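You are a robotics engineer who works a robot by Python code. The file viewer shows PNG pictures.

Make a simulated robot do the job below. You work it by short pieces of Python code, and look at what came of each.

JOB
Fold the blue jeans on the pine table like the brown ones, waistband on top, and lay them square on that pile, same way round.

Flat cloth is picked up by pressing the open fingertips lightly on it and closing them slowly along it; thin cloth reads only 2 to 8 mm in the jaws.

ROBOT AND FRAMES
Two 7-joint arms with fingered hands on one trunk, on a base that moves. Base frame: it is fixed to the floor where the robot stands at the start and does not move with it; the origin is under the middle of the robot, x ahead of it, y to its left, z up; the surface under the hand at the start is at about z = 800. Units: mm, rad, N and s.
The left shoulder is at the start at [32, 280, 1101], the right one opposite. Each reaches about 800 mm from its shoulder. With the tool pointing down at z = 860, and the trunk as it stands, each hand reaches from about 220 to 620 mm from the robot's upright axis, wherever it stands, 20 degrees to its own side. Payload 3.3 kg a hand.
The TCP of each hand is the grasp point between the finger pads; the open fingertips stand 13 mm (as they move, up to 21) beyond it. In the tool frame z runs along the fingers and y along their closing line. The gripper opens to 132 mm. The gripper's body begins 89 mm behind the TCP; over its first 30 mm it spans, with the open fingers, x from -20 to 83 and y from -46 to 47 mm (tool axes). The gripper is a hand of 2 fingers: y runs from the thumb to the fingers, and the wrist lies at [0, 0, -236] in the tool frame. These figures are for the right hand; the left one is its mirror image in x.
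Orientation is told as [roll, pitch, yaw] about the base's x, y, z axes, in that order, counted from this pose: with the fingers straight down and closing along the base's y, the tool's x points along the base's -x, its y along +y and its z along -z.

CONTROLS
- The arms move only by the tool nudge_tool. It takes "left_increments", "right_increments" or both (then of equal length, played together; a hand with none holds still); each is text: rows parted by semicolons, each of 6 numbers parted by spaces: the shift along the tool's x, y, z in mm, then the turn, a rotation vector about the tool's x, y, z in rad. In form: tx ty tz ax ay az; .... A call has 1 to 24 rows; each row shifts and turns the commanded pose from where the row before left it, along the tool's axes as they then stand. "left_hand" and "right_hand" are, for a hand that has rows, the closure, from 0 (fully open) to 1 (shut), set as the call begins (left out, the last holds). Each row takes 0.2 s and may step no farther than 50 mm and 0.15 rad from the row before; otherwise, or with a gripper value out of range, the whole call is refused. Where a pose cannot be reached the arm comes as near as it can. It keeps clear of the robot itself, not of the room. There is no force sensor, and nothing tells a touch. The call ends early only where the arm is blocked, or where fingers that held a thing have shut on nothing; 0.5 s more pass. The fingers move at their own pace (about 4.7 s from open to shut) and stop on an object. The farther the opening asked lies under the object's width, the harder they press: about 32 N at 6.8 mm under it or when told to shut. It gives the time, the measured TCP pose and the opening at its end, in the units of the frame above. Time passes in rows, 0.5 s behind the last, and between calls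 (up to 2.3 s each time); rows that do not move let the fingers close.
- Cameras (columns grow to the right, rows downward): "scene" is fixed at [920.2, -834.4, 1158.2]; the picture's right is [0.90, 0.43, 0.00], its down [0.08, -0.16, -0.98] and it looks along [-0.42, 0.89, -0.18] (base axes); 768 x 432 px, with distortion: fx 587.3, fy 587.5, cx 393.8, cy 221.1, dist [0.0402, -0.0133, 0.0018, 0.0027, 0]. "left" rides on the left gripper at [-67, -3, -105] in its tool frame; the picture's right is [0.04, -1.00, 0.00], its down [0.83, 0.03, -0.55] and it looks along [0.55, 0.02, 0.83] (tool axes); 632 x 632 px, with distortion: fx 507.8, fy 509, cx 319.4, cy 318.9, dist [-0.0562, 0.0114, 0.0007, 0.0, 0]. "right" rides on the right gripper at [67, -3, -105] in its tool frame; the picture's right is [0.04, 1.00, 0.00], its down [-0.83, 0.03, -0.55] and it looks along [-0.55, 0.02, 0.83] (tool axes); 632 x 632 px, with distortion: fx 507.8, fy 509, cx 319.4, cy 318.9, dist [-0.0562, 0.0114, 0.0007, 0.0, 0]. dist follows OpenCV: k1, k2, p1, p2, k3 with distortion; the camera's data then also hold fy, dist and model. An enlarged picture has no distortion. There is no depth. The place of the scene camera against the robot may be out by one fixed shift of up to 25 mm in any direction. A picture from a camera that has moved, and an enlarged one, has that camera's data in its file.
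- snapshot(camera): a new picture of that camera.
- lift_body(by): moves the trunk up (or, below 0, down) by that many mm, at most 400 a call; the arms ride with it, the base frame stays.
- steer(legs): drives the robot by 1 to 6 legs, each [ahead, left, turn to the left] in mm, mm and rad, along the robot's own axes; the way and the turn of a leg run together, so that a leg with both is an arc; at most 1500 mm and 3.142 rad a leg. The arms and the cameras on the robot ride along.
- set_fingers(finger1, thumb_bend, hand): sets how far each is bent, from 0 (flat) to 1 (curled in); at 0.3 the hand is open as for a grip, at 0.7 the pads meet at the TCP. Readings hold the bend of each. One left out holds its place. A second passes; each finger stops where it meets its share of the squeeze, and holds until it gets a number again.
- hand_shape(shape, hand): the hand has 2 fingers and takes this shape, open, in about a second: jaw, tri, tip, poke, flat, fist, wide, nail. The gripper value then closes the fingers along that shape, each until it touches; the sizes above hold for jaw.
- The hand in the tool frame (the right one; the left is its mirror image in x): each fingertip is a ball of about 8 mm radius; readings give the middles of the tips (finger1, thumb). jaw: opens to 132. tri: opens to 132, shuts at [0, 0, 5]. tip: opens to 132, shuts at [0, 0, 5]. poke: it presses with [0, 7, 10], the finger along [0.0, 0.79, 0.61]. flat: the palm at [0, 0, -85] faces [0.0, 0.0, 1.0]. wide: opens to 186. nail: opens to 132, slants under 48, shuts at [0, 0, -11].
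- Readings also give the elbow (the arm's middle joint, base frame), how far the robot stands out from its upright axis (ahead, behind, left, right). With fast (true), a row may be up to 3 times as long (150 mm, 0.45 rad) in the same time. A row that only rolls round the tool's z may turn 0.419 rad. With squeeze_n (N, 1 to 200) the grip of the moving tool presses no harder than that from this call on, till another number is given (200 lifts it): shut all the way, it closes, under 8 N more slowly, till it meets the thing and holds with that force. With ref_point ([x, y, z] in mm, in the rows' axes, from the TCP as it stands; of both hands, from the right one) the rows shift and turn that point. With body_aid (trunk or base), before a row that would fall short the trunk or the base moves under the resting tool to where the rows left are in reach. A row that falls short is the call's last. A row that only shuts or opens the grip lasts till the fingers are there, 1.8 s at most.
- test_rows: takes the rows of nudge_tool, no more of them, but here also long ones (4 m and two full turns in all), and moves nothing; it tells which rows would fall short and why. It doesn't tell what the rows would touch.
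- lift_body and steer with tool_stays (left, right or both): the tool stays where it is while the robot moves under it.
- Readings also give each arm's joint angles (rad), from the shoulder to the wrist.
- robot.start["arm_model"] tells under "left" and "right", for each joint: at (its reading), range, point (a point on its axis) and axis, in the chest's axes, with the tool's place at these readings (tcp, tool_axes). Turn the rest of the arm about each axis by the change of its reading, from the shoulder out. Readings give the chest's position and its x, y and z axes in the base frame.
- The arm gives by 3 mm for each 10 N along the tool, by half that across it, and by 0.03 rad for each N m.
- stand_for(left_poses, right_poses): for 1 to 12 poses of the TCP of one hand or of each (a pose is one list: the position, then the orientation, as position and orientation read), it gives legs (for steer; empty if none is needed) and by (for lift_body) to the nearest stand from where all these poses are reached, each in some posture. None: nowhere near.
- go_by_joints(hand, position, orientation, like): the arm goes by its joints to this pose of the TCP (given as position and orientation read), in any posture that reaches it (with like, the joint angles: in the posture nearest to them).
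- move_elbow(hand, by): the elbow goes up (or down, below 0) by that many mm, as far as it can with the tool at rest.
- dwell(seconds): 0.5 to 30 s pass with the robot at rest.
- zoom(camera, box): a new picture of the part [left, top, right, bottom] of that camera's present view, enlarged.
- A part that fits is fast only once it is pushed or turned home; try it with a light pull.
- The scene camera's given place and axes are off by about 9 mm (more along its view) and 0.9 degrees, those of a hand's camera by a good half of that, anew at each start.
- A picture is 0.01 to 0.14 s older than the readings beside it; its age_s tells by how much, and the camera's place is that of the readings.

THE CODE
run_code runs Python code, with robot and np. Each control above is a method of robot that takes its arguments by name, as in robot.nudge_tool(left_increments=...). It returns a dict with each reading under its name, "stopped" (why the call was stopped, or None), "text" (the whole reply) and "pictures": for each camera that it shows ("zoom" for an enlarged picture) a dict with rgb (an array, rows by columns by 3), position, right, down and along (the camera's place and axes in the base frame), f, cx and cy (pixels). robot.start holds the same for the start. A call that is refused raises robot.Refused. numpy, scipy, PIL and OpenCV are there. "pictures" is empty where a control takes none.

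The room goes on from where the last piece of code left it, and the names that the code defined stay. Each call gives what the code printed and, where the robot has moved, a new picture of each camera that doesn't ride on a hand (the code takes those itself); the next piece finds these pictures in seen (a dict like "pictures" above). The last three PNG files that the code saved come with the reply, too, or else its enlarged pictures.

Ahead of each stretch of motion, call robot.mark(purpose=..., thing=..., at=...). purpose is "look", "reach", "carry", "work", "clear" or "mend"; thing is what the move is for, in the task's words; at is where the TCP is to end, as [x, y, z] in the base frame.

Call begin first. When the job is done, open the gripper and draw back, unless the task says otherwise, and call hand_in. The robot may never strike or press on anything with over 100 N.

Request:
begin()

```text
The code runs in /workdir/runs/start0.
time: 0.0
left_position: [352.6, 209.3, 1054.1]
left_orientation: [0.0, -0.002, -0.003]
left_grip_width: 131.9
left_shape: jaw
left_bend: [0.3, 0.3]
left_fingertips: [[0.2, 74.2, 4.8], [0.2, -75.5, 5.3]]
left_joint angles: [2.618, 0.375, -1.976, 1.742, -1.459, 0.885, -1.922]
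left_elbow: [196.0, 363.0, 1329.0]
right_position: [397.8, -96.7, 1096.2]
right_orientation: [-0.002, 0.002, 0.0]
right_grip_width: 131.9
right_shape: jaw
right_bend: [0.3, 0.3]
right_fingertips: [[0.3, 73.9, 5.3], [-0.1, -74.0, 5.3]]
right_joint angles: [2.655, -0.237, -2.361, 1.049, -1.438, 1.342, 0.918]
right_elbow: [194.0, -192.0, 1329.0]
trunk travel left (down, up): [-383.0, 378.0]
robot x, y, heading: [2.6, -0.7, 0.004]
stands out: [450.0, 280.0, 430.0, 340.0]
chest position: [16.4, 1.0, 1101.5]
chest axes: [[0.998, -0.0001, -0.063], [0.0, 1.0, -0.0009], [0.063, 0.0009, 0.998]]
at 0 s; pictures: scene
```

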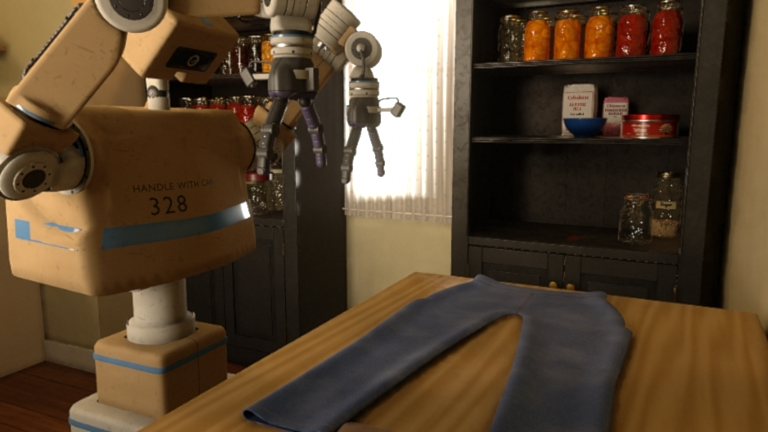

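```python
from PIL import Image
import cv2
print(robot.start.keys())
print(robot.start['arm_model'])
def save(p,name): Image.fromarray(p['rgb']).save(name)
P={}
for c in ['left','right','scene']:
    r=robot.snapshot(camera=c); p=r['pictures'][c]; P[c+'0']=p
    print({k:v for k,v in p.items() if k!='rgb'})
    save(p,c+'0.png')
```

```text
dict_keys(['stopped', 'text', 'time', 'left_position', 'left_orientation', 'left_grip_width', 'left_shape', 'left_bend', 'left_fingertips', 'left_joint angles', 'left_elbow', 'right_position', 'right_orientation', 'right_grip_width', 'right_shape', 'right_bend', 'right_fingertips', 'right_joint angles', 'right_elbow', 'trunk travel left (down, up)', 'robot x, y, heading', 'stands out', 'chest position', 'chest axes', 'pictures', 'arm_model'])
{'left': {'at': [2.61817, 0.37472, -1.97641, 1.74236, -1.45892, 0.88418, -1.92196], 'range': [[-1.15192, 2.96706], [-0.40143, 2.56563], [-2.56563, 2.56563], [0.03491, 2.51327], [-1.46608, 1.46608], [-2.00713, 2.00713], [-3.00197, 3.00197]], 'point': [[16.0, 213.2, 1.0], [16.0, 279.3, 1.0], [56.4, 311.2, 71.6], [165.0, 361.4, 239.0], [264.2, 188.3, 253.2], [318.6, 207.0, 212.0], [322.3, 207.1, 157.1]], 'axis': [[0.0001, -1.0, -0.0009], [-0.8679, -0.0005, 0.4968], [-0.4623, -0.3653, -0.808], [0.7257, 0.3678, -0.5815], [-0.5425, -0.214, -0.8124], [-0.3394, 0.9404, -0.021], [-0.0675, -0.0021, 0.9977]], 'slides': [False, False, False, False, False, False, False], 'tcp': [334.5, 207.5, -23.8], 'tool_axes': [[-0.9977, 0.0041, -0.0675], [0.004, 1.0, 0.0023], [0.0675, 0.0021, -0.9977]]}, 'right': {'at': [2.65534, -0.23719, -2.36091, 1.04947, -1.43902, 1.34216, 0.91874], 'range': [[-1.15192, 2.96706], [-0.40143, 2.56563], [-2.56563, 2.56563], [0.03491, 2.51327], [-1.46608, 1.46608], [-2.00713, 2.00713], [-3.00197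, 3.00197]], 'point': [[16.0, -215.1, 0.6], [16.0, -281.2, 0.5], [55.4, -260.7, 75.8], [163.0, -193.6, 237.8], [305.7, -56.8, 268.9], [361.4, -98.7, 256.5], [365.0, -98.7, 201.6]], 'axis': [[0.0001, -1.0, -0.0009], [0.8858, 0.0005, -0.4641], [0.4511, 0.2343, 0.8612], [-0.7009, 0.6904, 0.1793], [0.116, -0.1377, 0.9837], [0.6056, 0.7948, 0.0398], [0.0655, 0.0001, -0.9979]], 'slides': [False, False, False, False, False, False, False], 'tcp': [376.9, -98.6, 20.7], 'tool_axes': [[-0.9979, 0.0, -0.0655], [0.0, 1.0, 0.0001], [0.0655, 0.0001, -0.9979]]}}
{'position': array([ 418.4,  207. , 1160.1]), 'right': array([-4.47e-02, -9.99e-01,  4.00e-04]), 'down': array([-0.8331,  0.0374,  0.5517]), 'along': array([-0.5513,  0.0243, -0.834 ]), 'f': 507.8, 'cx': 319.4, 'cy': 318.9, 'fy': 509.0, 'dist': array([-0.0562,  0.0114,  0.0007,  0.    ,  0.    ]), 'model': 'radial', 'age_s': 0.027}
{'position': array([ 330.8,  -98.6, 1202.7]), 'right': array([-0.0412,  0.9992, -0.0025]), 'down': array([0.8329, 0.0357, 0.5524]), 'along': array([ 0.552 ,  0.0206, -0.8336]), 'f': 507.8, 'cx': 319.4, 'cy': 318.9, 'fy': 509.0, 'dist': array([-0.0562,  0.0114,  0.0007,  0.    ,  0.    ]), 'model': 'radial', 'age_s': 0.027}
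{'position': array([ 920.2, -834.4, 1158.2]), 'right': array([0.9027, 0.4302, 0.    ]), 'down': array([ 0.0776, -0.1628, -0.9836]), 'along': array([-0.4231,  0.8879, -0.1804]), 'f': 587.3, 'cx': 393.8, 'cy': 221.1, 'fy': 587.5, 'dist': array([ 0.0402, -0.0133,  0.0018,  0.0027,  0.    ]), 'model': 'radial', 'age_s': 0.02}
at 0 s; pictures: left0.png, right0.png, scene0.png
```

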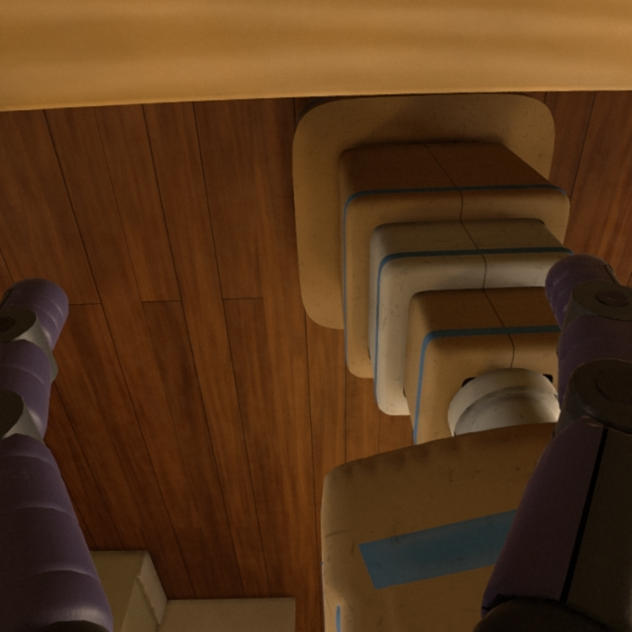

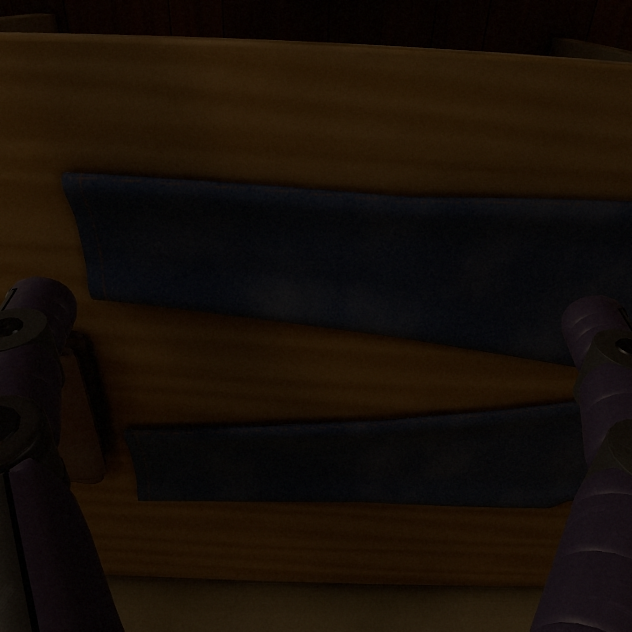

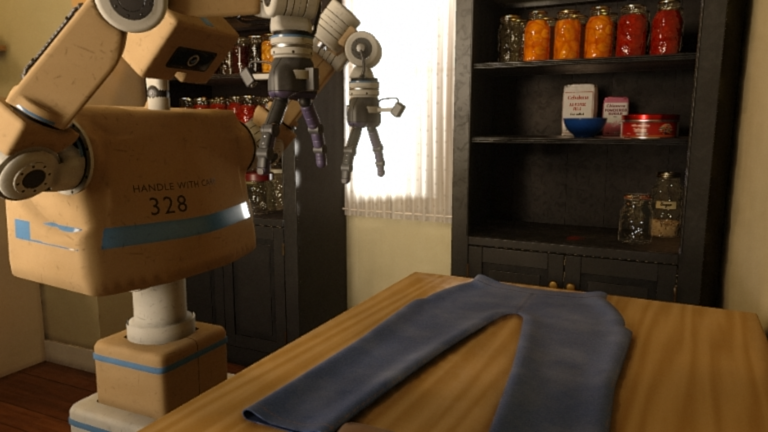

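```python
from scipy.spatial.transform import Rotation as Rot
def cam(p):
    K=np.array([[p['f'],0,p['cx']],[0,p.get('fy',p['f']),p['cy']],[0,0,1.]])
    D=np.array(p.get('dist',np.zeros(5)),float) if p.get('dist') is not None else np.zeros(5)
    R=np.array([p['right'],p['down'],p['along']],float)
    return K,D,R,np.array(p['position'],float)
def proj(p,X):
    K,D,R,c=cam(p); X=np.atleast_2d(np.array(X,float)); Y=(X-c)@R.T
    x=Y[:,0]/Y[:,2]; y=Y[:,1]/Y[:,2]; r2=x*x+y*y
    k1,k2,p1,p2,k3=D
    rad=1+k1*r2+k2*r2*r2+k3*r2**3
    xd=x*rad+2*p1*x*y+p2*(r2+2*x*x); yd=y*rad+p1*(r2+2*y*y)+2*p2*x*y
    uv=np.stack([K[0,0]*xd+K[0,2],K[1,1]*yd+K[1,2]],1)
    uv[(Y[:,2]<=1)|(r2>2.0)]=-1e4
    return uv
def ray(p,uv):
    K,D,R,c=cam(p)
    n=cv2.undistortPoints(np.array(uv,float).reshape(-1,1,2),K,D).reshape(-1,2)
    d=np.c_[n,np.ones(len(n))]@R
    return c,d/np.linalg.norm(d,axis=1,keepdims=True)
def onz(p,uv,z=800):
    c,d=ray(p,uv); t=(z-c[2])/d[:,2]
    return c+d*t[:,None]
def tri(obs):
    A=np.zeros((3,3));b=np.zeros(3);L=[]
    for p,uv in obs:
        c,d=ray(p,[uv]);d=d[0];M=np.eye(3)-np.outer(d,d);A+=M;b+=M@c;L.append((c,M))
    X=np.linalg.solve(A,b)
    return X,[np.linalg.norm(M@(X-c)) for c,M in L]
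def bright(rgb,g=1.0,gam=0.6):
    a=rgb.astype(float)/255*g
    return (np.clip(a,0,1)**gam*255).astype(np.uint8)
def ortho(p,z=800,xr=(200,1100),yr=(-800,600),s=0.8,g=1.0,gam=0.7,grid=100):
    # picture: up = +x, left = +y
    H=int((xr[1]-xr[0])*s);W=int((yr[1]-yr[0])*s)
    xs=xr[1]-(np.arange(H)+.5)/s; ys=yr[1]-(np.arange(W)+.5)/s
    X,Y=np.meshgrid(xs,ys,indexing='ij')
    uv=proj(p,np.c_[X.ravel(),Y.ravel(),np.full(X.size,z)]).astype(np.float32)
    im=cv2.remap(bright(p['rgb'],g,gam),uv[:,0].reshape(H,W),uv[:,1].reshape(H,W),cv2.INTER_LINEAR)
    im=np.ascontiguousarray(im)
    if grid:
        ov=im.copy()
        for x in range(int(np.ceil(xr[0]/grid))*grid,int(xr[1])+1,grid):
            r=int((xr[1]-x)*s); cv2.line(ov,(0,r),(W,r),(255,255,255),1); cv2.putText(im,str(x),(2,r-2),0,0.4,(255,255,0),1);cv2.putText(ov,str(x),(2,r-2),0,0.4,(255,255,0),1)
        for y in range(int(np.ceil(yr[0]/grid))*grid,int(yr[1])+1,grid):
            c=int((yr[1]-y)*s); cv2.line(ov,(c,0),(c,H),(255,255,255),1); cv2.putText(im,str(y),(c+2,12),0,0.4,(255,255,0),1);cv2.putText(ov,str(y),(c+2,12),0,0.4,(255,255,0),1)
        im=cv2.addWeighted(im,0.75,ov,0.25,0)
    return im
def sv(im,name): Image.fromarray(im).save(name)
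sv(ortho(P['right0'],g=2.0),'o_r.png'); sv(ortho(P['scene0']),'o_s.png')
sv(cv2.resize(bright(P['right0']['rgb'],2.5,0.7),None,fx=1.6,fy=1.6,interpolation=cv2.INTER_CUBIC),'r.png')
```

```text
at 0 s; pictures: o_r.png, o_s.png, r.png
```

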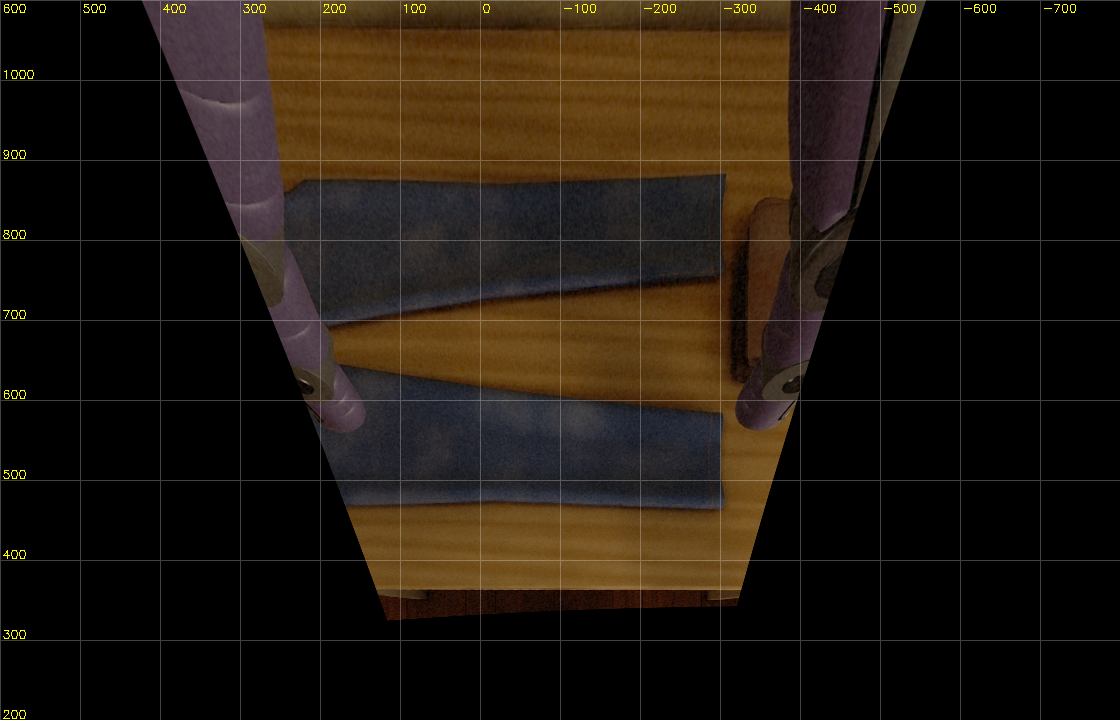

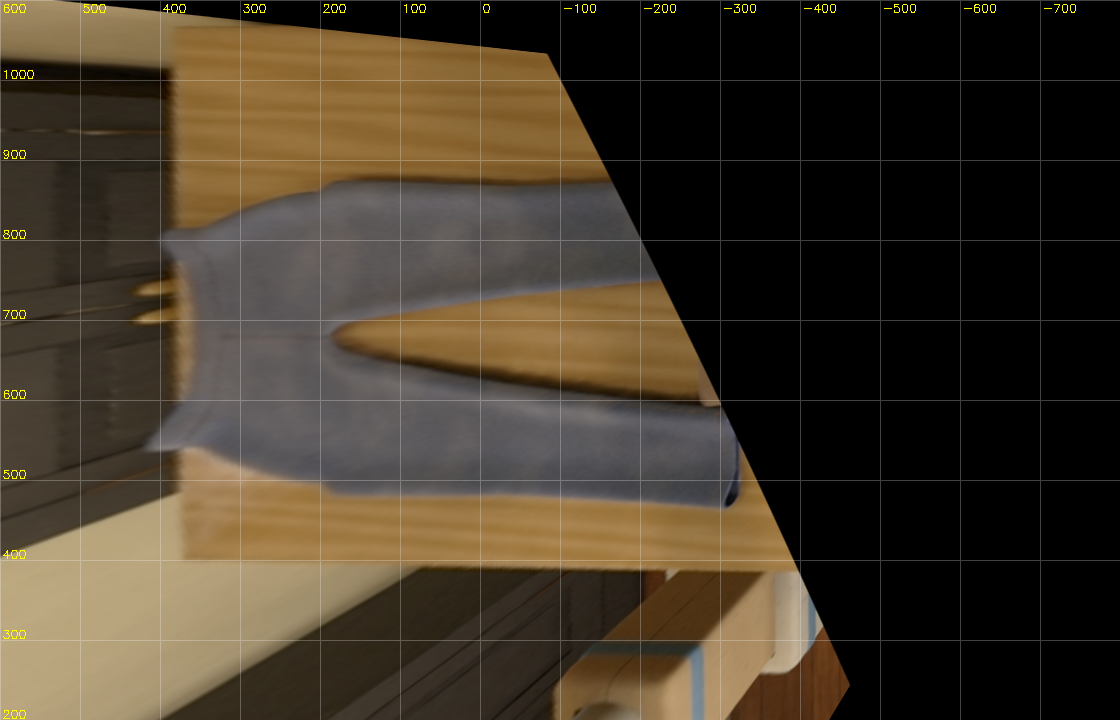

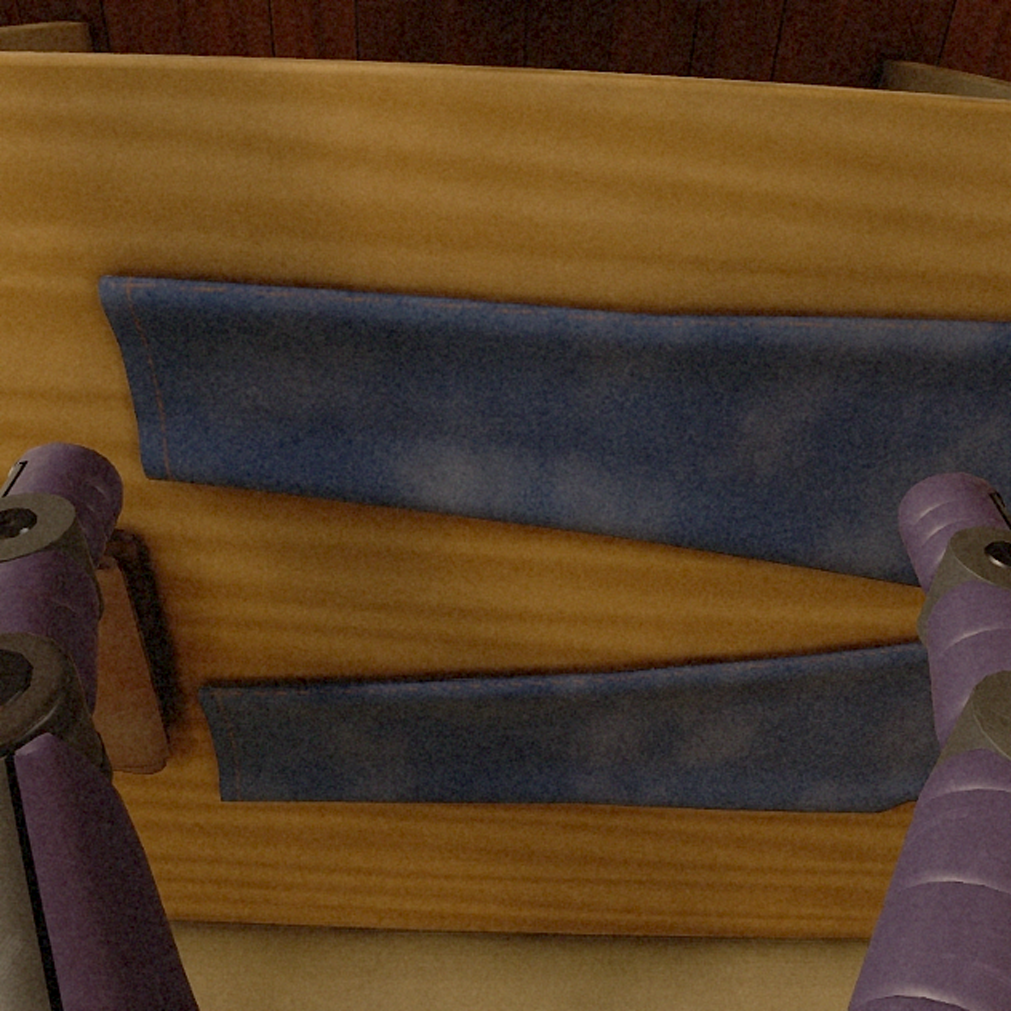

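```python
def zoom(c,box,name=None,g=1.0,gam=0.8):
    r=robot.zoom(camera=c,box=box); p=r['pictures']['zoom']
    if name: sv(bright(p['rgb'],g,gam),name)
    return p
z1=zoom('scene',[440,250,660,374],'z1.png',1.3)
z2=zoom('scene',[230,340,400,432],'z2.png',1.3)
z3=zoom('right',[0,310,190,510],'z3.png',3.0,0.7)
print({k:v for k,v in z1.items() if k!='rgb'}, z1['rgb'].shape)
```

```text
{'position': array([ 920.2, -834.4, 1158.2]), 'right': array([0.9027, 0.4302, 0.    ]), 'down': array([ 0.0776, -0.1628, -0.9836]), 'along': array([-0.4231,  0.8879, -0.1804]), 'f': 2065.5, 'cx': -159.5, 'cy': -99.9, 'age_s': 0.02} (435, 768, 3)
at 0 s; pictures: z1.png, z2.png, z3.png
```

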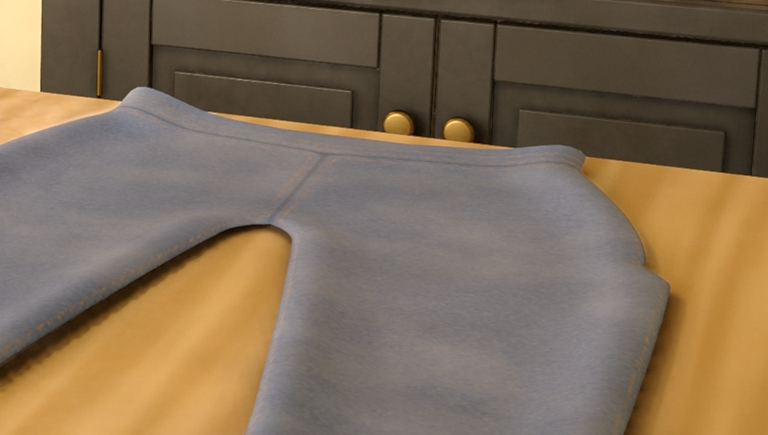

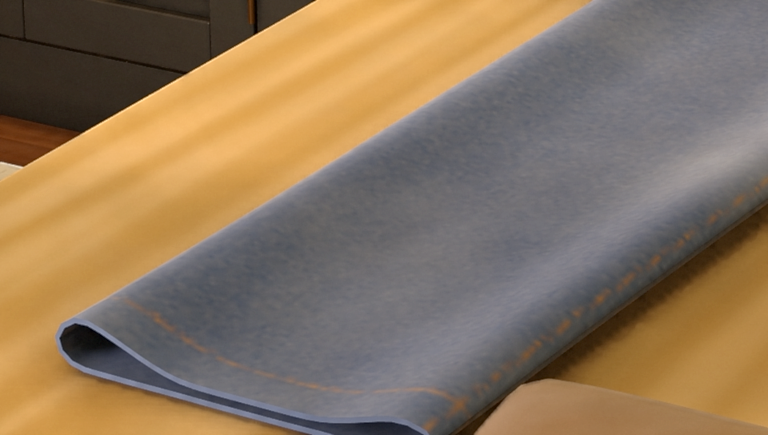

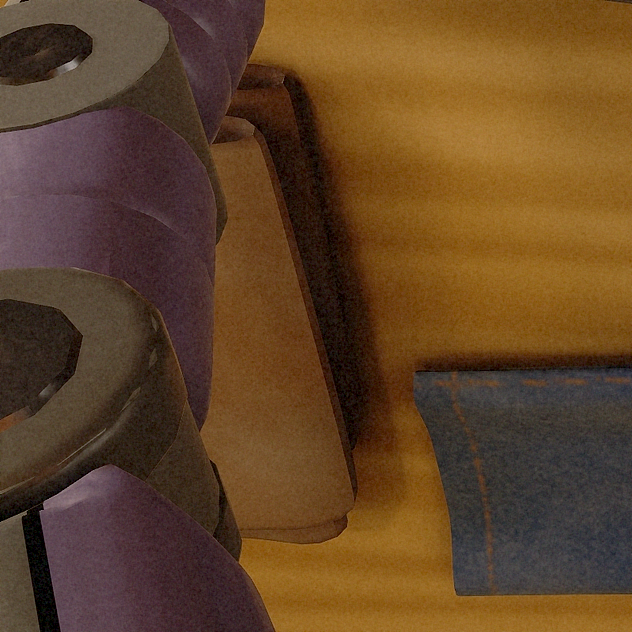

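```python
R0=np.diag([-1.,1,-1])
def Rof(o): return Rot.from_euler('xyz',o).as_matrix()@R0
def Oof(R): return Rot.from_matrix(R@R0.T).as_euler('xyz')
last=dict(robot.start)
def pose(h,r=None):
    r=r or last
    return np.array(r[h+'_position'],float),Rof(r[h+'_orientation'])
def rows_from(p0,R0_,path):
    out=[];p=np.array(p0,float);R=R0_
    for q,Q in path:
        t=R.T@(np.array(q)-p); a=Rot.from_matrix(R.T@Q).as_rotvec()
        out.append(np.r_[t,a]);p=np.array(q,float);R=Q
    return out
def txt(rows): return '; '.join(' '.join(('%.2f'%v if i<3 else '%.5f'%v) for i,v in enumerate(r)) for r in rows)
def slerp(A,B,s): return A@Rot.from_rotvec(Rot.from_matrix(A.T@B).as_rotvec()*s).as_matrix()
p,R=pose('right')
print(robot.test_rows(right_increments=txt(rows_from(p,R,[([450,-400,1060],Rof([0,0,0]))])))['text'])
for x in (500,600,700,800,870):
    for pit in (0,-0.4,-0.8):
        r=robot.stand_for(right_poses=[[x,-280,810,0,pit,0]],left_poses=[[x,300,810,0,pit,0]])
        print(x,pit,r['text'][:300].replace('\n',' | '))
print(onz(P['left0'],[[0,110],[300,98],[631,90]],800))
print(onz(P['left0'],[[330,100],[430,95],[530,97],[300,130],[552,130],[320,325]],0),onz(P['left0'],[[330,100],[430,95],[530,97],[300,130],[552,130],[320,325]],200))
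```

```text
right hand would fall short: row 1 (row 1: joint 3, 5 at its end (1 is at the shoulder); short by 78.0 mm and 0.0 rad; another posture of the arm reaches the last pose; with body_aid the robot looks for a place from which the rows are in reach)
right fingertips at the last pose, as now bent (base frame): [[448.0, -327.0, 1055.0], [448.0, -475.0, 1055.0]]
500 0 legs: [[75.0, 0.0, 0.0]] | by: 0.0
500 -0.4 legs: [] | by: 0.0
500 -0.8 legs: [] | by: 0.0
600 0 legs: [[150.0, 0.0, 0.0]] | by: 0.0
600 -0.4 legs: [[75.0, 0.0, 0.0]] | by: 0.0
600 -0.8 legs: [] | by: 0.0
700 0 legs: [[225.0, 0.0, 0.0]] | by: 0.0
700 -0.4 legs: [[150.0, 0.0, 0.0]] | by: 0.0
700 -0.8 legs: [[75.0, 0.0, 0.0]] | by: 0.0
800 0 legs: [[225.0, 0.0, 0.0]] | by: -100.0
800 -0.4 legs: [[225.0, 0.0, 0.0]] | by: -100.0
800 -0.8 legs: [[150.0, 0.0, 0.0]] | by: -100.0
870 0 legs: None | by: None
870 -0.4 legs: [[225.0, 0.0, 0.0]] | by: -100.0
870 -0.8 legs: [[225.0, 0.0, 0.0]] | by: -100.0
[[3.61288534e+02 4.28321847e+02 8.00000000e+02]
 [3.56885447e+02 2.22550777e+02 8.00000000e+02]
 [3.54769895e+02 2.99854977e-01 8.00000000e+02]]
[[ 213.24400838  192.90504692    0.        ]
 [ 214.960359    -21.80943199    0.        ]
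 [ 204.19680153 -239.23190166    0.        ]
 [ 153.33618522  261.39068072    0.        ]
 [ 132.83213824 -300.87044213    0.        ]
 [-368.66342665  240.04500552    0.        ]] [[ 248.61268205  195.33500177  200.        ]
 [ 250.03313566   17.63706952  200.        ]
 [ 241.12520399 -162.30199878  200.        ]
 [ 199.03290357  252.0137855   200.        ]
 [ 182.06373237 -213.31412075  200.        ]
 [-232.97453316  234.34808189  200.        ]]
at 0 s; pictures: scene
```

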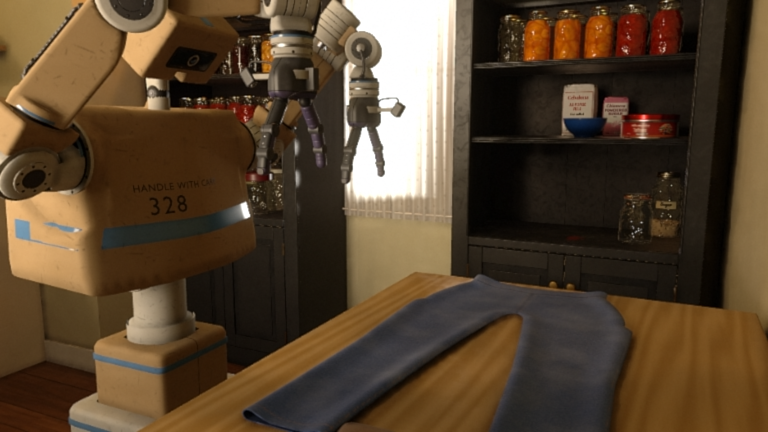

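```python
AM=robot.start['arm_model']
def chest(r=None):
    r=r or last
    return np.array(r['chest position'],float),np.array(r['chest axes'],float).T
def fk_c(h,q,full=False):
    m=AM[h];T=np.eye(4);pts=[];axs=[]
    for i in range(7):
        a=np.array(m['axis'][i]);a=a/np.linalg.norm(a);p=np.array(m['point'][i])
        pts.append(T[:3,:3]@p+T[:3,3]);axs.append(T[:3,:3]@a)
        R=Rot.from_rotvec(a*(q[i]-m['at'][i])).as_matrix()
        E=np.eye(4);E[:3,:3]=R;E[:3,3]=p-R@p;T=T@E
    p=T[:3,:3]@np.array(m['tcp'])+T[:3,3];R=T[:3,:3]@np.array(m['tool_axes']).T
    return (p,R,np.array(pts),np.array(axs)) if full else (p,R)
def fk(h,q,ch=None):
    c,C=ch or chest();p,R,pts,axs=fk_c(h,q,True)
    return c+C@p,C@R,c+pts@C.T,axs@C.T
for h in ('left','right'):
    p,R,pts,axs=fk(h,last[h+'_joint angles']);print(p,Oof(R));print(pts.round())
def ik(h,p,R,q0,ch=None,it=60,center=0.02):
    lo,hi=np.array(AM[h]['range']).T;q=np.array(q0,float);p=np.array(p,float)
    for k in range(it):
        pp,RR,pts,axs=fk(h,q,ch)
        e=np.r_[(p-pp)/300,Rot.from_matrix(R@RR.T).as_rotvec()]
        J=np.r_[np.cross(axs,pp-pts).T/300,axs.T]
        free=np.ones(7)
        for _ in range(3):
            Jf=J*free
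            Ji=Jf.T@np.linalg.inv(Jf@Jf.T+1e-4*np.eye(6))
            u=(q-(lo+hi)/2)/((hi-lo)/2)
            g=-center*(u**5)*6*(1 if k<it-8 else 0)
            dq=Ji@e+(np.eye(7)-Ji@Jf)@(g*free)
            bad=((q>=hi-1e-6)&(dq>0))|((q<=lo+1e-6)&(dq<0))
            if not bad.any():break
            free[bad]=0
        dq*=min(1,0.3/max(1e-9,np.abs(dq).max()))
        q=np.clip(q+dq,lo,hi)
    pp,RR,pts,axs=fk(h,q,ch)
    return q,np.linalg.norm(p-pp),np.linalg.norm(Rot.from_matrix(R@RR.T).as_rotvec()),np.min(np.minimum(q-lo,hi-q)),pts
def iks(h,p,R,ch=None,n=12,seed=0):
    rng=np.random.default_rng(seed);lo,hi=np.array(AM[h]['range']).T;S=[]
    for i in range(n):
        q,e,a,m,pts=ik(h,p,R,lo+(hi-lo)*rng.uniform(.1,.9,7),ch)
        if e<2 and a<0.01 and not any(np.abs(q-s[0]).max()<0.4 for s in S):S.append((q,m,pts[3]))
    return sorted(S,key=lambda s:-s[1])
np.set_printoptions(precision=3,suppress=True,linewidth=170)
for s in iks('right',[450,-400,1060],Rof([0,0,0])):print(s)
# trunk landmarks
print('blue band left end',tri([(P['left0'],[360,545]),(P['scene0'],[247,202])]))
print('blue band left end low',tri([(P['left0'],[376,588]),(P['scene0'],[249,218])]))
print('chest lower left corner',tri([(P['left0'],[326,475]),(P['scene0'],[254,250])]))
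print('column top front left',tri([(P['left0'],[428,335]),(P['scene0'],[226,338])]))
z4=zoom('scene',[0,100,400,432],'z4.png',1.3)
```

```text
[ 348.60147747  208.29087514 1056.57053029] [ 0.00025328 -0.00383705 -0.00405406]
[[  32.  214. 1101.]
 [  32.  280. 1101.]
 [  77.  312. 1169.]
 [ 196.  363. 1329.]
 [ 296.  190. 1337.]
 [ 348.  208. 1293.]
 [ 348.  208. 1238.]]
[ 394.07266387  -97.54998086 1098.50450704] [-0.00027993 -0.00277393  0.00143182]
[[  32. -214. 1101.]
 [  32. -280. 1101.]
 [  76. -260. 1174.]
 [ 194. -192. 1329.]
 [ 339.  -56. 1351.]
 [ 393.  -98. 1335.]
 [ 394.  -98. 1280.]]
blue band left end (array([ 78.486, 190.038, 957.013]), [np.float64(10.088444332216874), np.float64(10.088444332216975)])
blue band left end low (array([ 65.402, 185.973, 947.407]), [np.float64(21.01299247262541), np.float64(21.012992472625648)])
chest lower left corner (array([ 55.016, 219.346, 852.966]), [np.float64(7.018117288532074), np.float64(7.0181172885320375)])
column top front left (array([ 75.045,  96.727, 681.913]), [np.float64(0.5312274907012823), np.float64(0.531227490701303)])
at 0 s; pictures: z4.png
```

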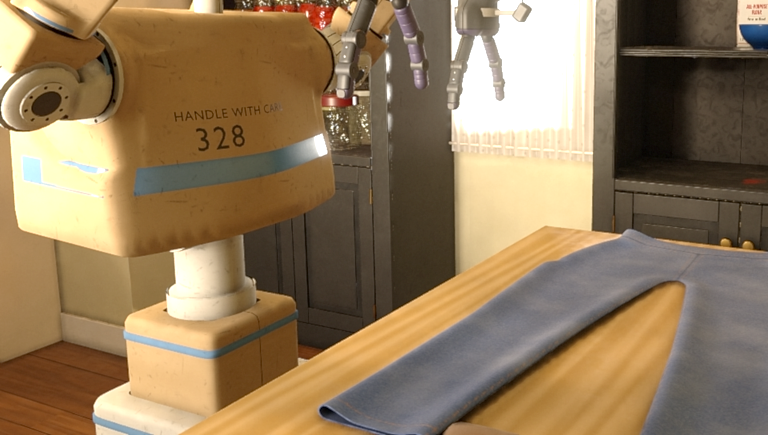

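```python
from scipy.optimize import least_squares
def ik(h,p,R,q0,ch=None,w=0.02):
    lo,hi=np.array(AM[h]['range']).T;p=np.array(p,float);mid=(lo+hi)/2;hw=(hi-lo)/2
    def f(q,w):
        pp,RR,_,_=fk(h,q,ch)
        return np.r_[(pp-p)/300,Rot.from_matrix(RR@R.T).as_rotvec(),w*((q-mid)/hw)**3]
    def jac(q,w):
        pp,RR,pts,axs=fk(h,q,ch)
        return np.r_[np.cross(axs,pp-pts).T/300,axs.T,np.diag(w*3*((q-mid)/hw)**2/hw)]
    q=np.clip(q0,lo+1e-4,hi-1e-4)
    q=least_squares(f,q,jac,bounds=(lo,hi),args=(w,),max_nfev=40).x
    pp,RR,pts,axs=fk(h,q,ch)
    return q,np.linalg.norm(p-pp),np.linalg.norm(Rot.from_matrix(R@RR.T).as_rotvec()),np.min(np.minimum(q-lo,hi-q)),pts
def iks(h,p,R,ch=None,n=14,seed=0):
    rng=np.random.default_rng(seed);lo,hi=np.array(AM[h]['range']).T;S=[]
    for i in range(n):
        q,e,a,m,pts=ik(h,p,R,lo+(hi-lo)*rng.uniform(.1,.9,7),ch)
        if e<3 and a<0.015 and not any(np.abs(q-s[0]).max()<0.4 for s in S):S.append((q,round(m,2),pts[3].round()))
    return sorted(S,key=lambda s:-s[1])
import time;t=time.time()
for tgt,o in (([450,-400,1060],[0,0,0]),([450,-300,1000],[0,0,0]),([450,-280,820],[0,0,0]),([550,-280,820],[0,-0.4,0])):
    print(tgt,o)
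    for s in iks('right',tgt,Rof(o)):print('  ',s)
for tgt,o in (([450,300,820],[0,0,0]),([450,300,820],[0,0,3.14]),([450,300,820],[0,0,1.57]),([450,300,820],[0,0,-1.57])):
    print('L',tgt,o)
    for s in iks('left',tgt,Rof(o)):print('  ',s)
print(time.time()-t)
```

```text
[450, -400, 1060] [0, 0, 0]
   (array([2.581, 0.096, 2.546, 1.162, 1.021, 1.259, 2.022]), np.float64(0.02), array([ 219., -324., 1322.]))
[450, -300, 1000] [0, 0, 0]
   (array([ 2.488,  0.324, -2.453,  1.376, -1.24 ,  0.881,  0.831]), np.float64(0.11), array([ 233., -356., 1300.]))
   (array([ 2.513, -0.233,  2.479,  1.415,  1.101,  0.933,  2.14 ]), np.float64(0.09), array([ 232., -230., 1309.]))
[450, -280, 820] [0, 0, 0]
   (array([ 2.014,  0.479, -2.179,  1.531, -1.159,  0.355,  1.021]), np.float64(0.31), array([ 288., -394., 1187.]))
   (array([ 2.15 , -0.382,  2.468,  1.587,  0.879,  0.469,  1.991]), np.float64(0.02), array([ 284., -188., 1220.]))
[550, -280, 820] [0, -0.4, 0]
   (array([ 1.832,  0.567, -1.926,  1.478, -1.096, -0.124,  0.911]), np.float64(0.37), array([ 289., -414., 1144.]))
   (array([ 0.722,  0.041, -0.097,  1.6  ,  0.226, -1.864, -1.704]), np.float64(0.14), array([ 234., -289.,  889.]))
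   (array([ 2.097, -0.401,  2.476,  1.555,  0.693,  0.074,  1.983]), np.float64(0.0), array([ 288., -183., 1205.]))
L [450, 300, 820] [0, 0, 0]
   (array([ 2.03 ,  0.518, -2.214,  1.53 , -1.147,  0.362, -2.164]), np.float64(0.32), array([ 282.,  405., 1189.]))
   (array([ 2.119, -0.358,  2.396,  1.574,  0.929,  0.454, -1.172]), np.float64(0.04), array([ 289.,  196., 1214.]))
L [450, 300, 820] [0, 0, 3.14]
   (array([ 2.017,  0.525, -2.188,  1.525, -1.17 ,  0.351,  0.966]), np.float64(0.3), array([ 283.,  406., 1186.]))
   (array([ 2.13 , -0.349,  2.419,  1.579,  0.905,  0.462,  1.956]), np.float64(0.05), array([ 288.,  198., 1217.]))
L [450, 300, 820] [0, 0, 1.57]
   (array([ 2.018,  0.525, -2.189,  1.525, -1.169,  0.351, -0.604]), np.float64(0.3), array([ 283.,  406., 1186.]))
   (array([ 2.12 , -0.357,  2.398,  1.574,  0.928,  0.454,  0.397]), np.float64(0.04), array([ 289.,  196., 1214.]))
L [450, 300, 820] [0, 0, -1.57]
   (array([ 1.992,  0.537, -2.138,  1.514, -1.212,  0.329,  2.52 ]), np.float64(0.25), array([ 283.,  409., 1180.]))
   (array([ 2.073, -0.392,  2.298,  1.554,  1.03 ,  0.416, -2.695]), np.float64(0.01), array([ 291.,  188., 1203.]))
2.4545371532440186
at 0 s; pictures: none, as the robot has not moved
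```

```python
def upd(r):
    global last
    last={**last,**{k:v for k,v in r.items() if k not in('pictures','text')}}
    return r
def show(r=None):
    r=r or last
    for k in ('stopped','time','robot x, y, heading','chest position','left_position','left_orientation','left_grip_width','left_joint angles','right_position','right_orientation','right_grip_width','right_joint angles'):
        print(k,r.get(k))
def snap(c,key=None):
    r=robot.snapshot(camera=c);p=r['pictures'][c]
    if key:P[key]=p
    return p
robot.mark(purpose='reach',thing='blue jeans',at=[603,-67,1096])
r=upd(robot.steer(legs=[[205,30,-0.004]]));show();print(r['text'])
snap('right','right1');snap('left','left1')
sv(ortho(P['right1'],g=2.0),'o_r.png');sv(ortho(P['left1']),'o_l.png')
```

```text
stopped None
time 2.4
robot x, y, heading [202.3, 30.0, -0.0]
chest position [219.7, 30.2, 1101.5]
left_position [556.9, 236.7, 1054.0]
left_orientation [0.0, 0.0, -0.009]
left_grip_width 131.9
left_joint angles [2.618, 0.374, -1.977, 1.74, -1.459, 0.885, -1.923]
right_position [600.4, -69.4, 1096.0]
right_orientation [-0.003, 0.003, -0.004]
right_grip_width 131.9
right_joint angles [2.656, -0.239, -2.365, 1.049, -1.436, 1.347, 0.918]
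time: 2.4
left_position: [556.9, 236.7, 1054.0]
left_orientation: [0.0, 0.0, -0.009]
left_grip_width: 131.9
left_shape: jaw
left_bend: [0.3, 0.3]
left_fingertips: [[0.2, 74.2, 4.8], [0.2, -75.5, 5.3]]
left_joint angles: [2.618, 0.374, -1.977, 1.74, -1.459, 0.885, -1.923]
left_elbow: [401.0, 391.0, 1329.0]
right_position: [600.4, -69.4, 1096.0]
right_orientation: [-0.003, 0.003, -0.004]
right_grip_width: 131.9
right_shape: jaw
right_bend: [0.3, 0.3]
right_fingertips: [[0.3, 73.9, 5.3], [-0.1, -74.0, 5.3]]
right_joint angles: [2.656, -0.239, -2.365, 1.049, -1.436, 1.347, 0.918]
right_elbow: [396.0, -163.0, 1329.0]
trunk travel left (down, up): [-383.0, 378.0]
robot x, y, heading: [202.3, 30.0, -0.0]
stands out: [450.0, 300.0, 430.0, 340.0]
chest position: [219.7, 30.2, 1101.5]
chest axes: [[0.998, -0.0046, -0.0633], [0.0045, 1.0, -0.0009], [0.0633, 0.0006, 0.998]]
at 2 s; pictures: scene, o_r.png, o_l.png
```

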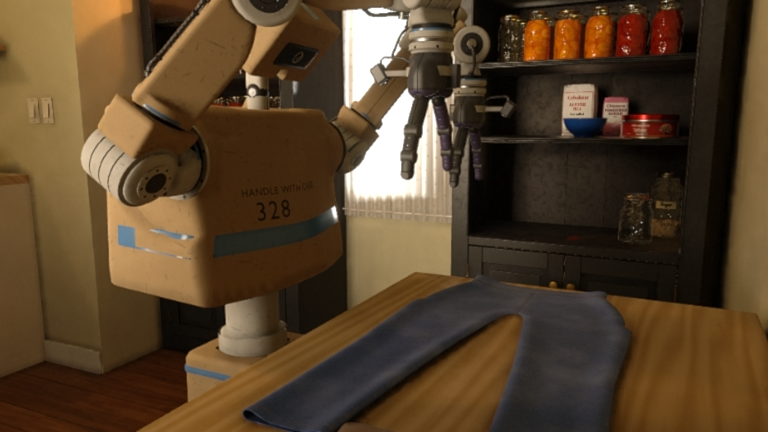

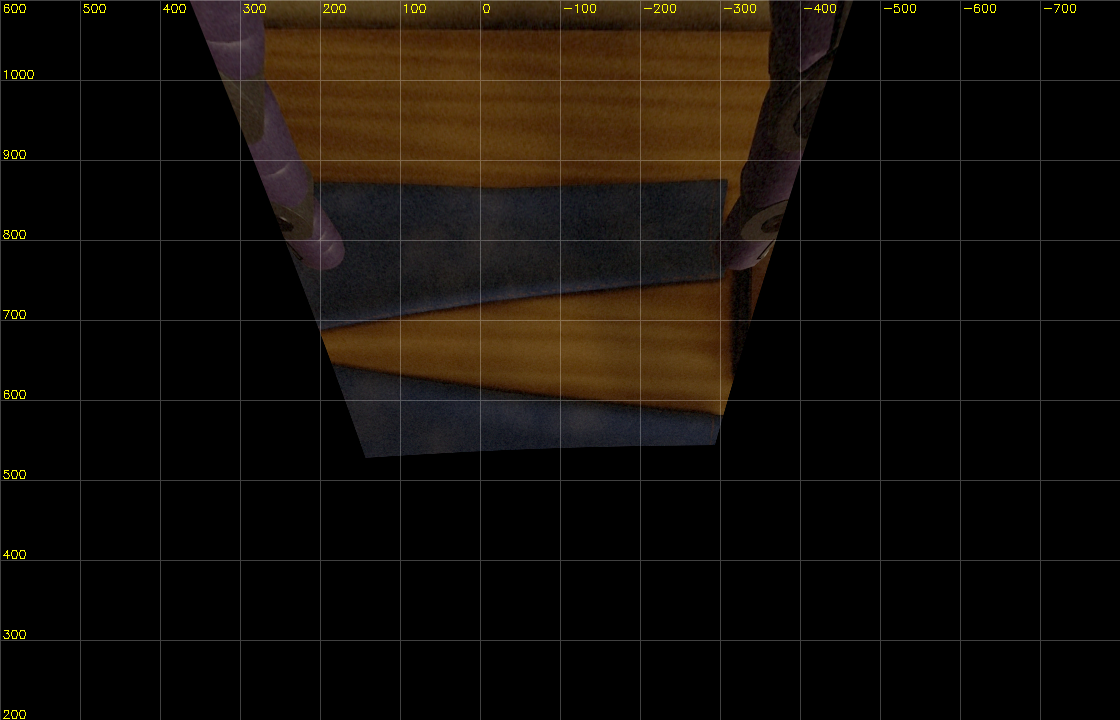

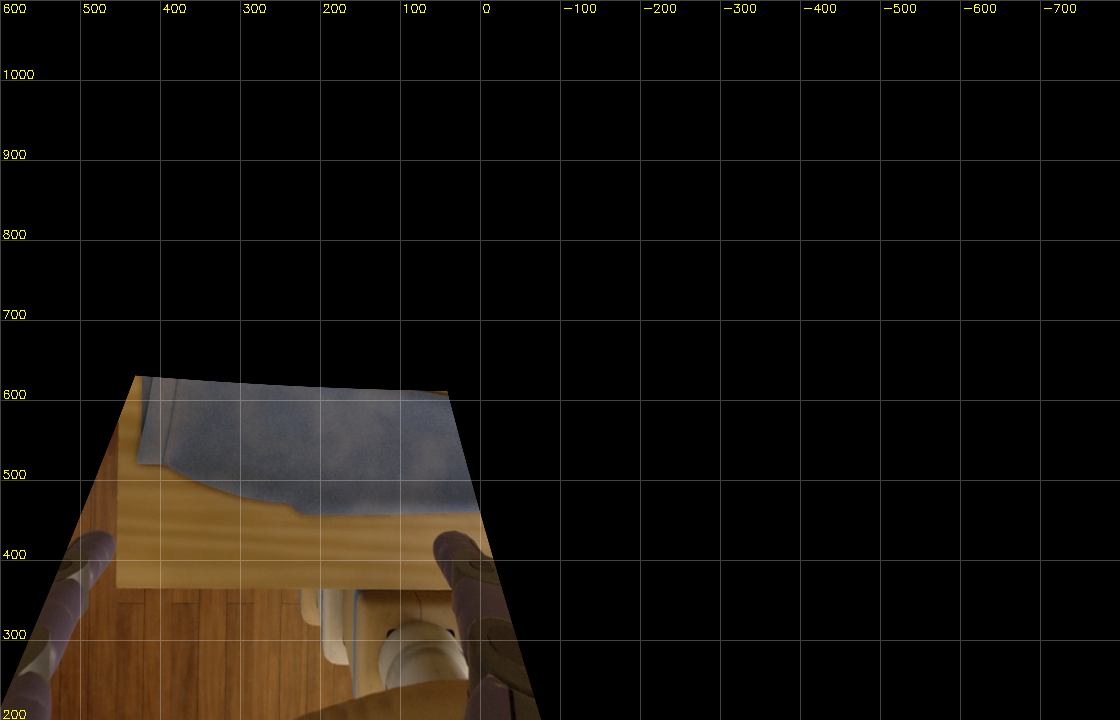

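```python
CMD={h:pose(h) for h in ('left','right')}
def ease(n): 
    t=np.arange(1,n+1)/n
    return 0.5*(t+ (3*t*t-2*t**3))
def line(A,B,n,e=True):
    ss=ease(n) if e else np.arange(1,n+1)/n
    return [(np.array(A[0])+(np.array(B[0],float)-A[0])*s,slerp(A[1],B[1],s)) for s in ss]
def mkargs(L=None,Rr=None):
    a={}
    if L is not None:a['left_increments']=txt(rows_from(*CMD['left'],L))
    if Rr is not None:a['right_increments']=txt(rows_from(*CMD['right'],Rr))
    return a
def test(L=None,Rr=None): 
    t=robot.test_rows(**mkargs(L,Rr))['text'];print(t);return t
def go(L=None,Rr=None,quiet=False,**kw):
    r=upd(robot.nudge_tool(**mkargs(L,Rr),**kw))
    for h,path in (('left',L),('right',Rr)):
        if path is not None:
            CMD[h]=(np.array(path[-1][0],float),path[-1][1]);p,R=pose(h)
            if not quiet:print(h,'cmd',CMD[h][0].round(1),'err',(p-CMD[h][0]).round(1),'rot',Rot.from_matrix(R@CMD[h][1].T).as_rotvec().round(3),'w',r[h+'_grip_width'],'tips',r[h+'_fingertips'],'q',r[h+'_joint angles'])
    if r['stopped'] or 'short' in r['text']:print('!!',r['stopped'],r['text'])
    if not quiet:print('t',r['time'],'chest',r['chest position'])
    return r
B=(np.array([600,-420,985.]),Rof([0,0,0]))
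path=line(CMD['right'],B,10)
test(Rr=path)
for s in iks('right',*B):print(s)
```

```text
every row is in reach
right fingertips at the last pose, as now bent (base frame): [[598.0, -347.0, 981.0], [598.0, -495.0, 980.0]]
(array([ 2.483, -0.046,  2.164,  1.555,  1.047,  0.86 ,  1.658]), np.float64(0.36), array([ 438., -262., 1311.]))
(array([-0.453,  2.539,  0.341,  1.53 , -1.168,  0.817,  0.561]), np.float64(0.03), array([ 377., -409., 1302.]))
(array([ 2.597,  0.696, -2.566,  1.459, -1.415,  0.706,  0.451]), np.float64(0.0), array([ 386., -427., 1280.]))
at 2 s; pictures: scene
```

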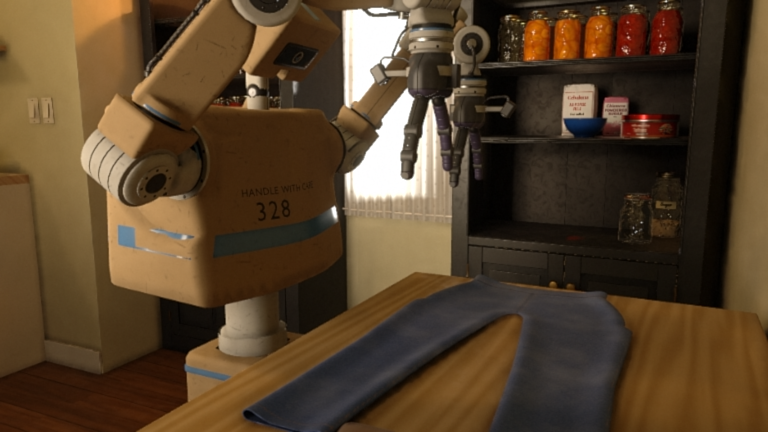

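```python
B=(np.array([610,-385,990.]),Rof([-0.22,0,0]))
path=line(CMD['right'],B,9)
t=test(Rr=path)
if 'every row' in t:
    robot.mark(purpose='look',thing='brown jeans on the pile',at=B[0].tolist())
    go(Rr=path)
    p=snap('right','right2')
    sv(cv2.resize(bright(p['rgb'],2.2,0.7),None,fx=1.6,fy=1.6,interpolation=cv2.INTER_CUBIC),'r.png')
    sv(ortho(p,z=850,g=2.0,xr=(500,1000),yr=(-800,-200),s=1.6,grid=50),'o_r.png')
```

```text
every row is in reach
right fingertips at the last pose, as now bent (base frame): [[608.0, -315.0, 969.0], [608.0, -459.0, 1001.0]]
right cmd [ 610. -385.  990.] err [-1.6 -1.4  0.6] rot [ 0.004 -0.002  0.002] w 131.9 tips [[0.3, 73.9, 5.3], [-0.1, -74.0, 5.3]] q [2.623, 0.494, -2.576, 1.627, -1.342, 0.651, 0.728]
t 5.3 chest [219.2, 28.6, 1101.4]
at 5 s; pictures: scene, r.png, o_r.png
```

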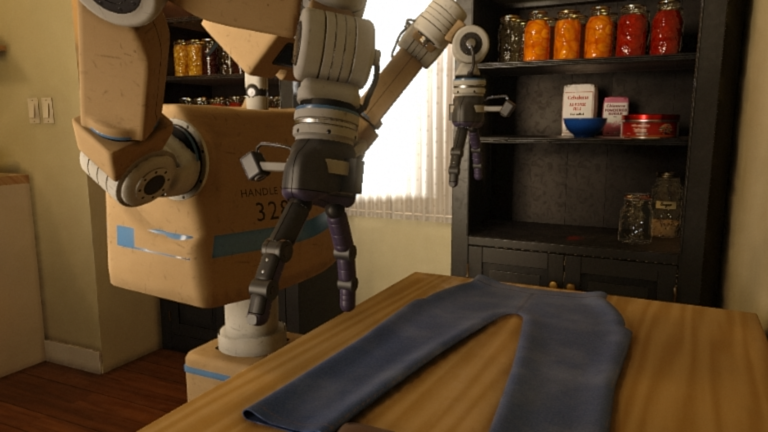

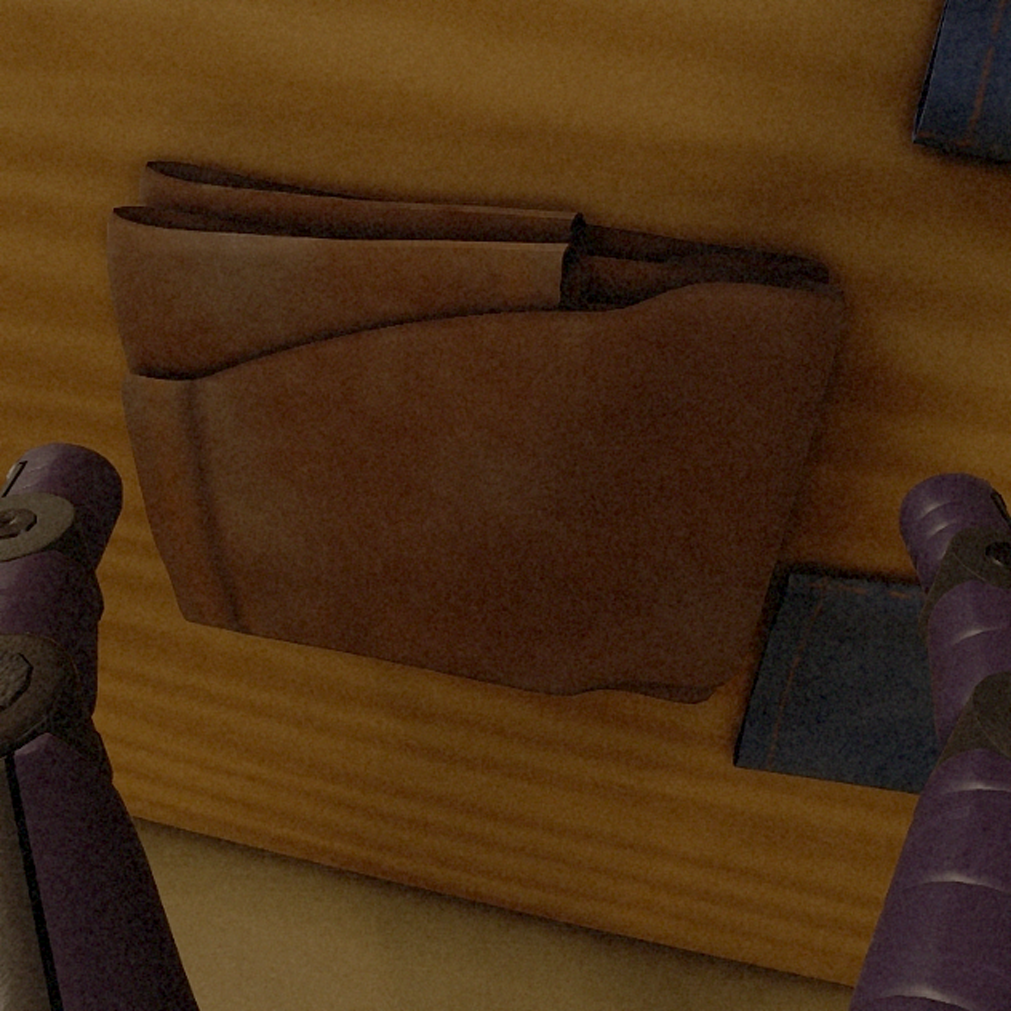

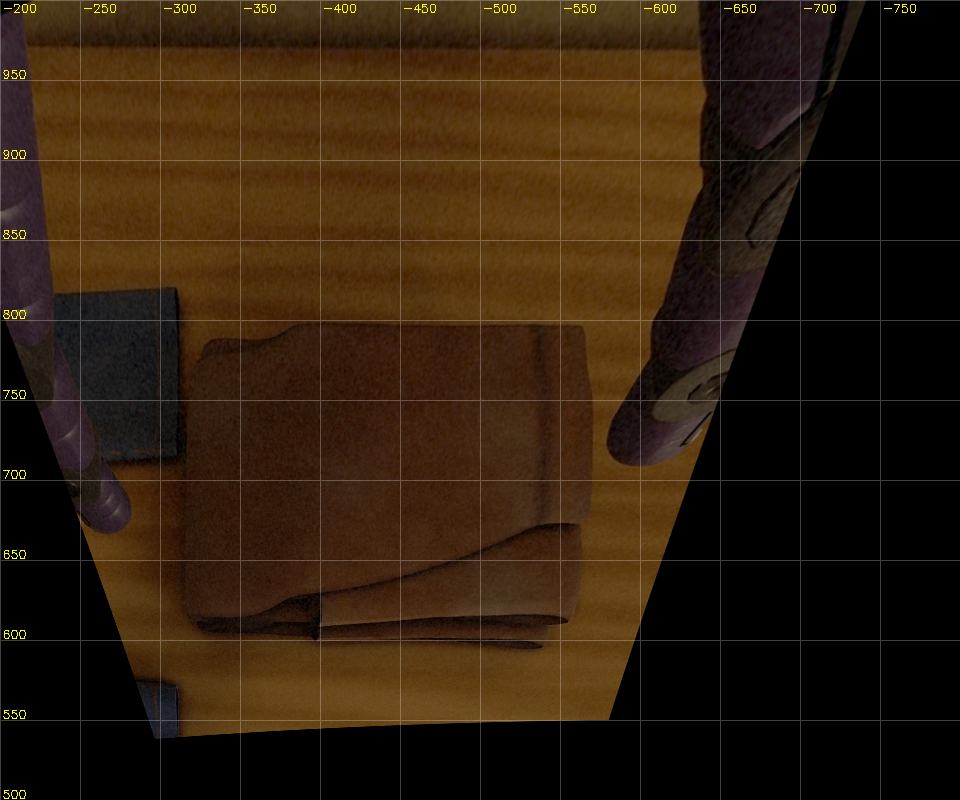

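```python
def zavg(c,box,name=None,g=1.0,gam=0.8,n=4):
    ps=[robot.zoom(camera=c,box=box)['pictures']['zoom'] for i in range(n)]
    p=dict(ps[0]);a=np.mean([q['rgb'].astype(float) for q in ps],0);p['rgb']=a
    if name: sv(cv2.resize(bright(a,g,gam),None,fx=1.5,fy=1.5,interpolation=cv2.INTER_CUBIC),name)
    return p
za=zavg('right',[50,70,300,320],'z1.png',4,0.7)
zb=zavg('right',[310,90,560,340],'z2.png',5,0.7)
zc=zavg('right',[40,30,560,550],'z3.png',4,0.7)
```

```text
at 5 s; pictures: z1.png, z2.png, z3.png
```

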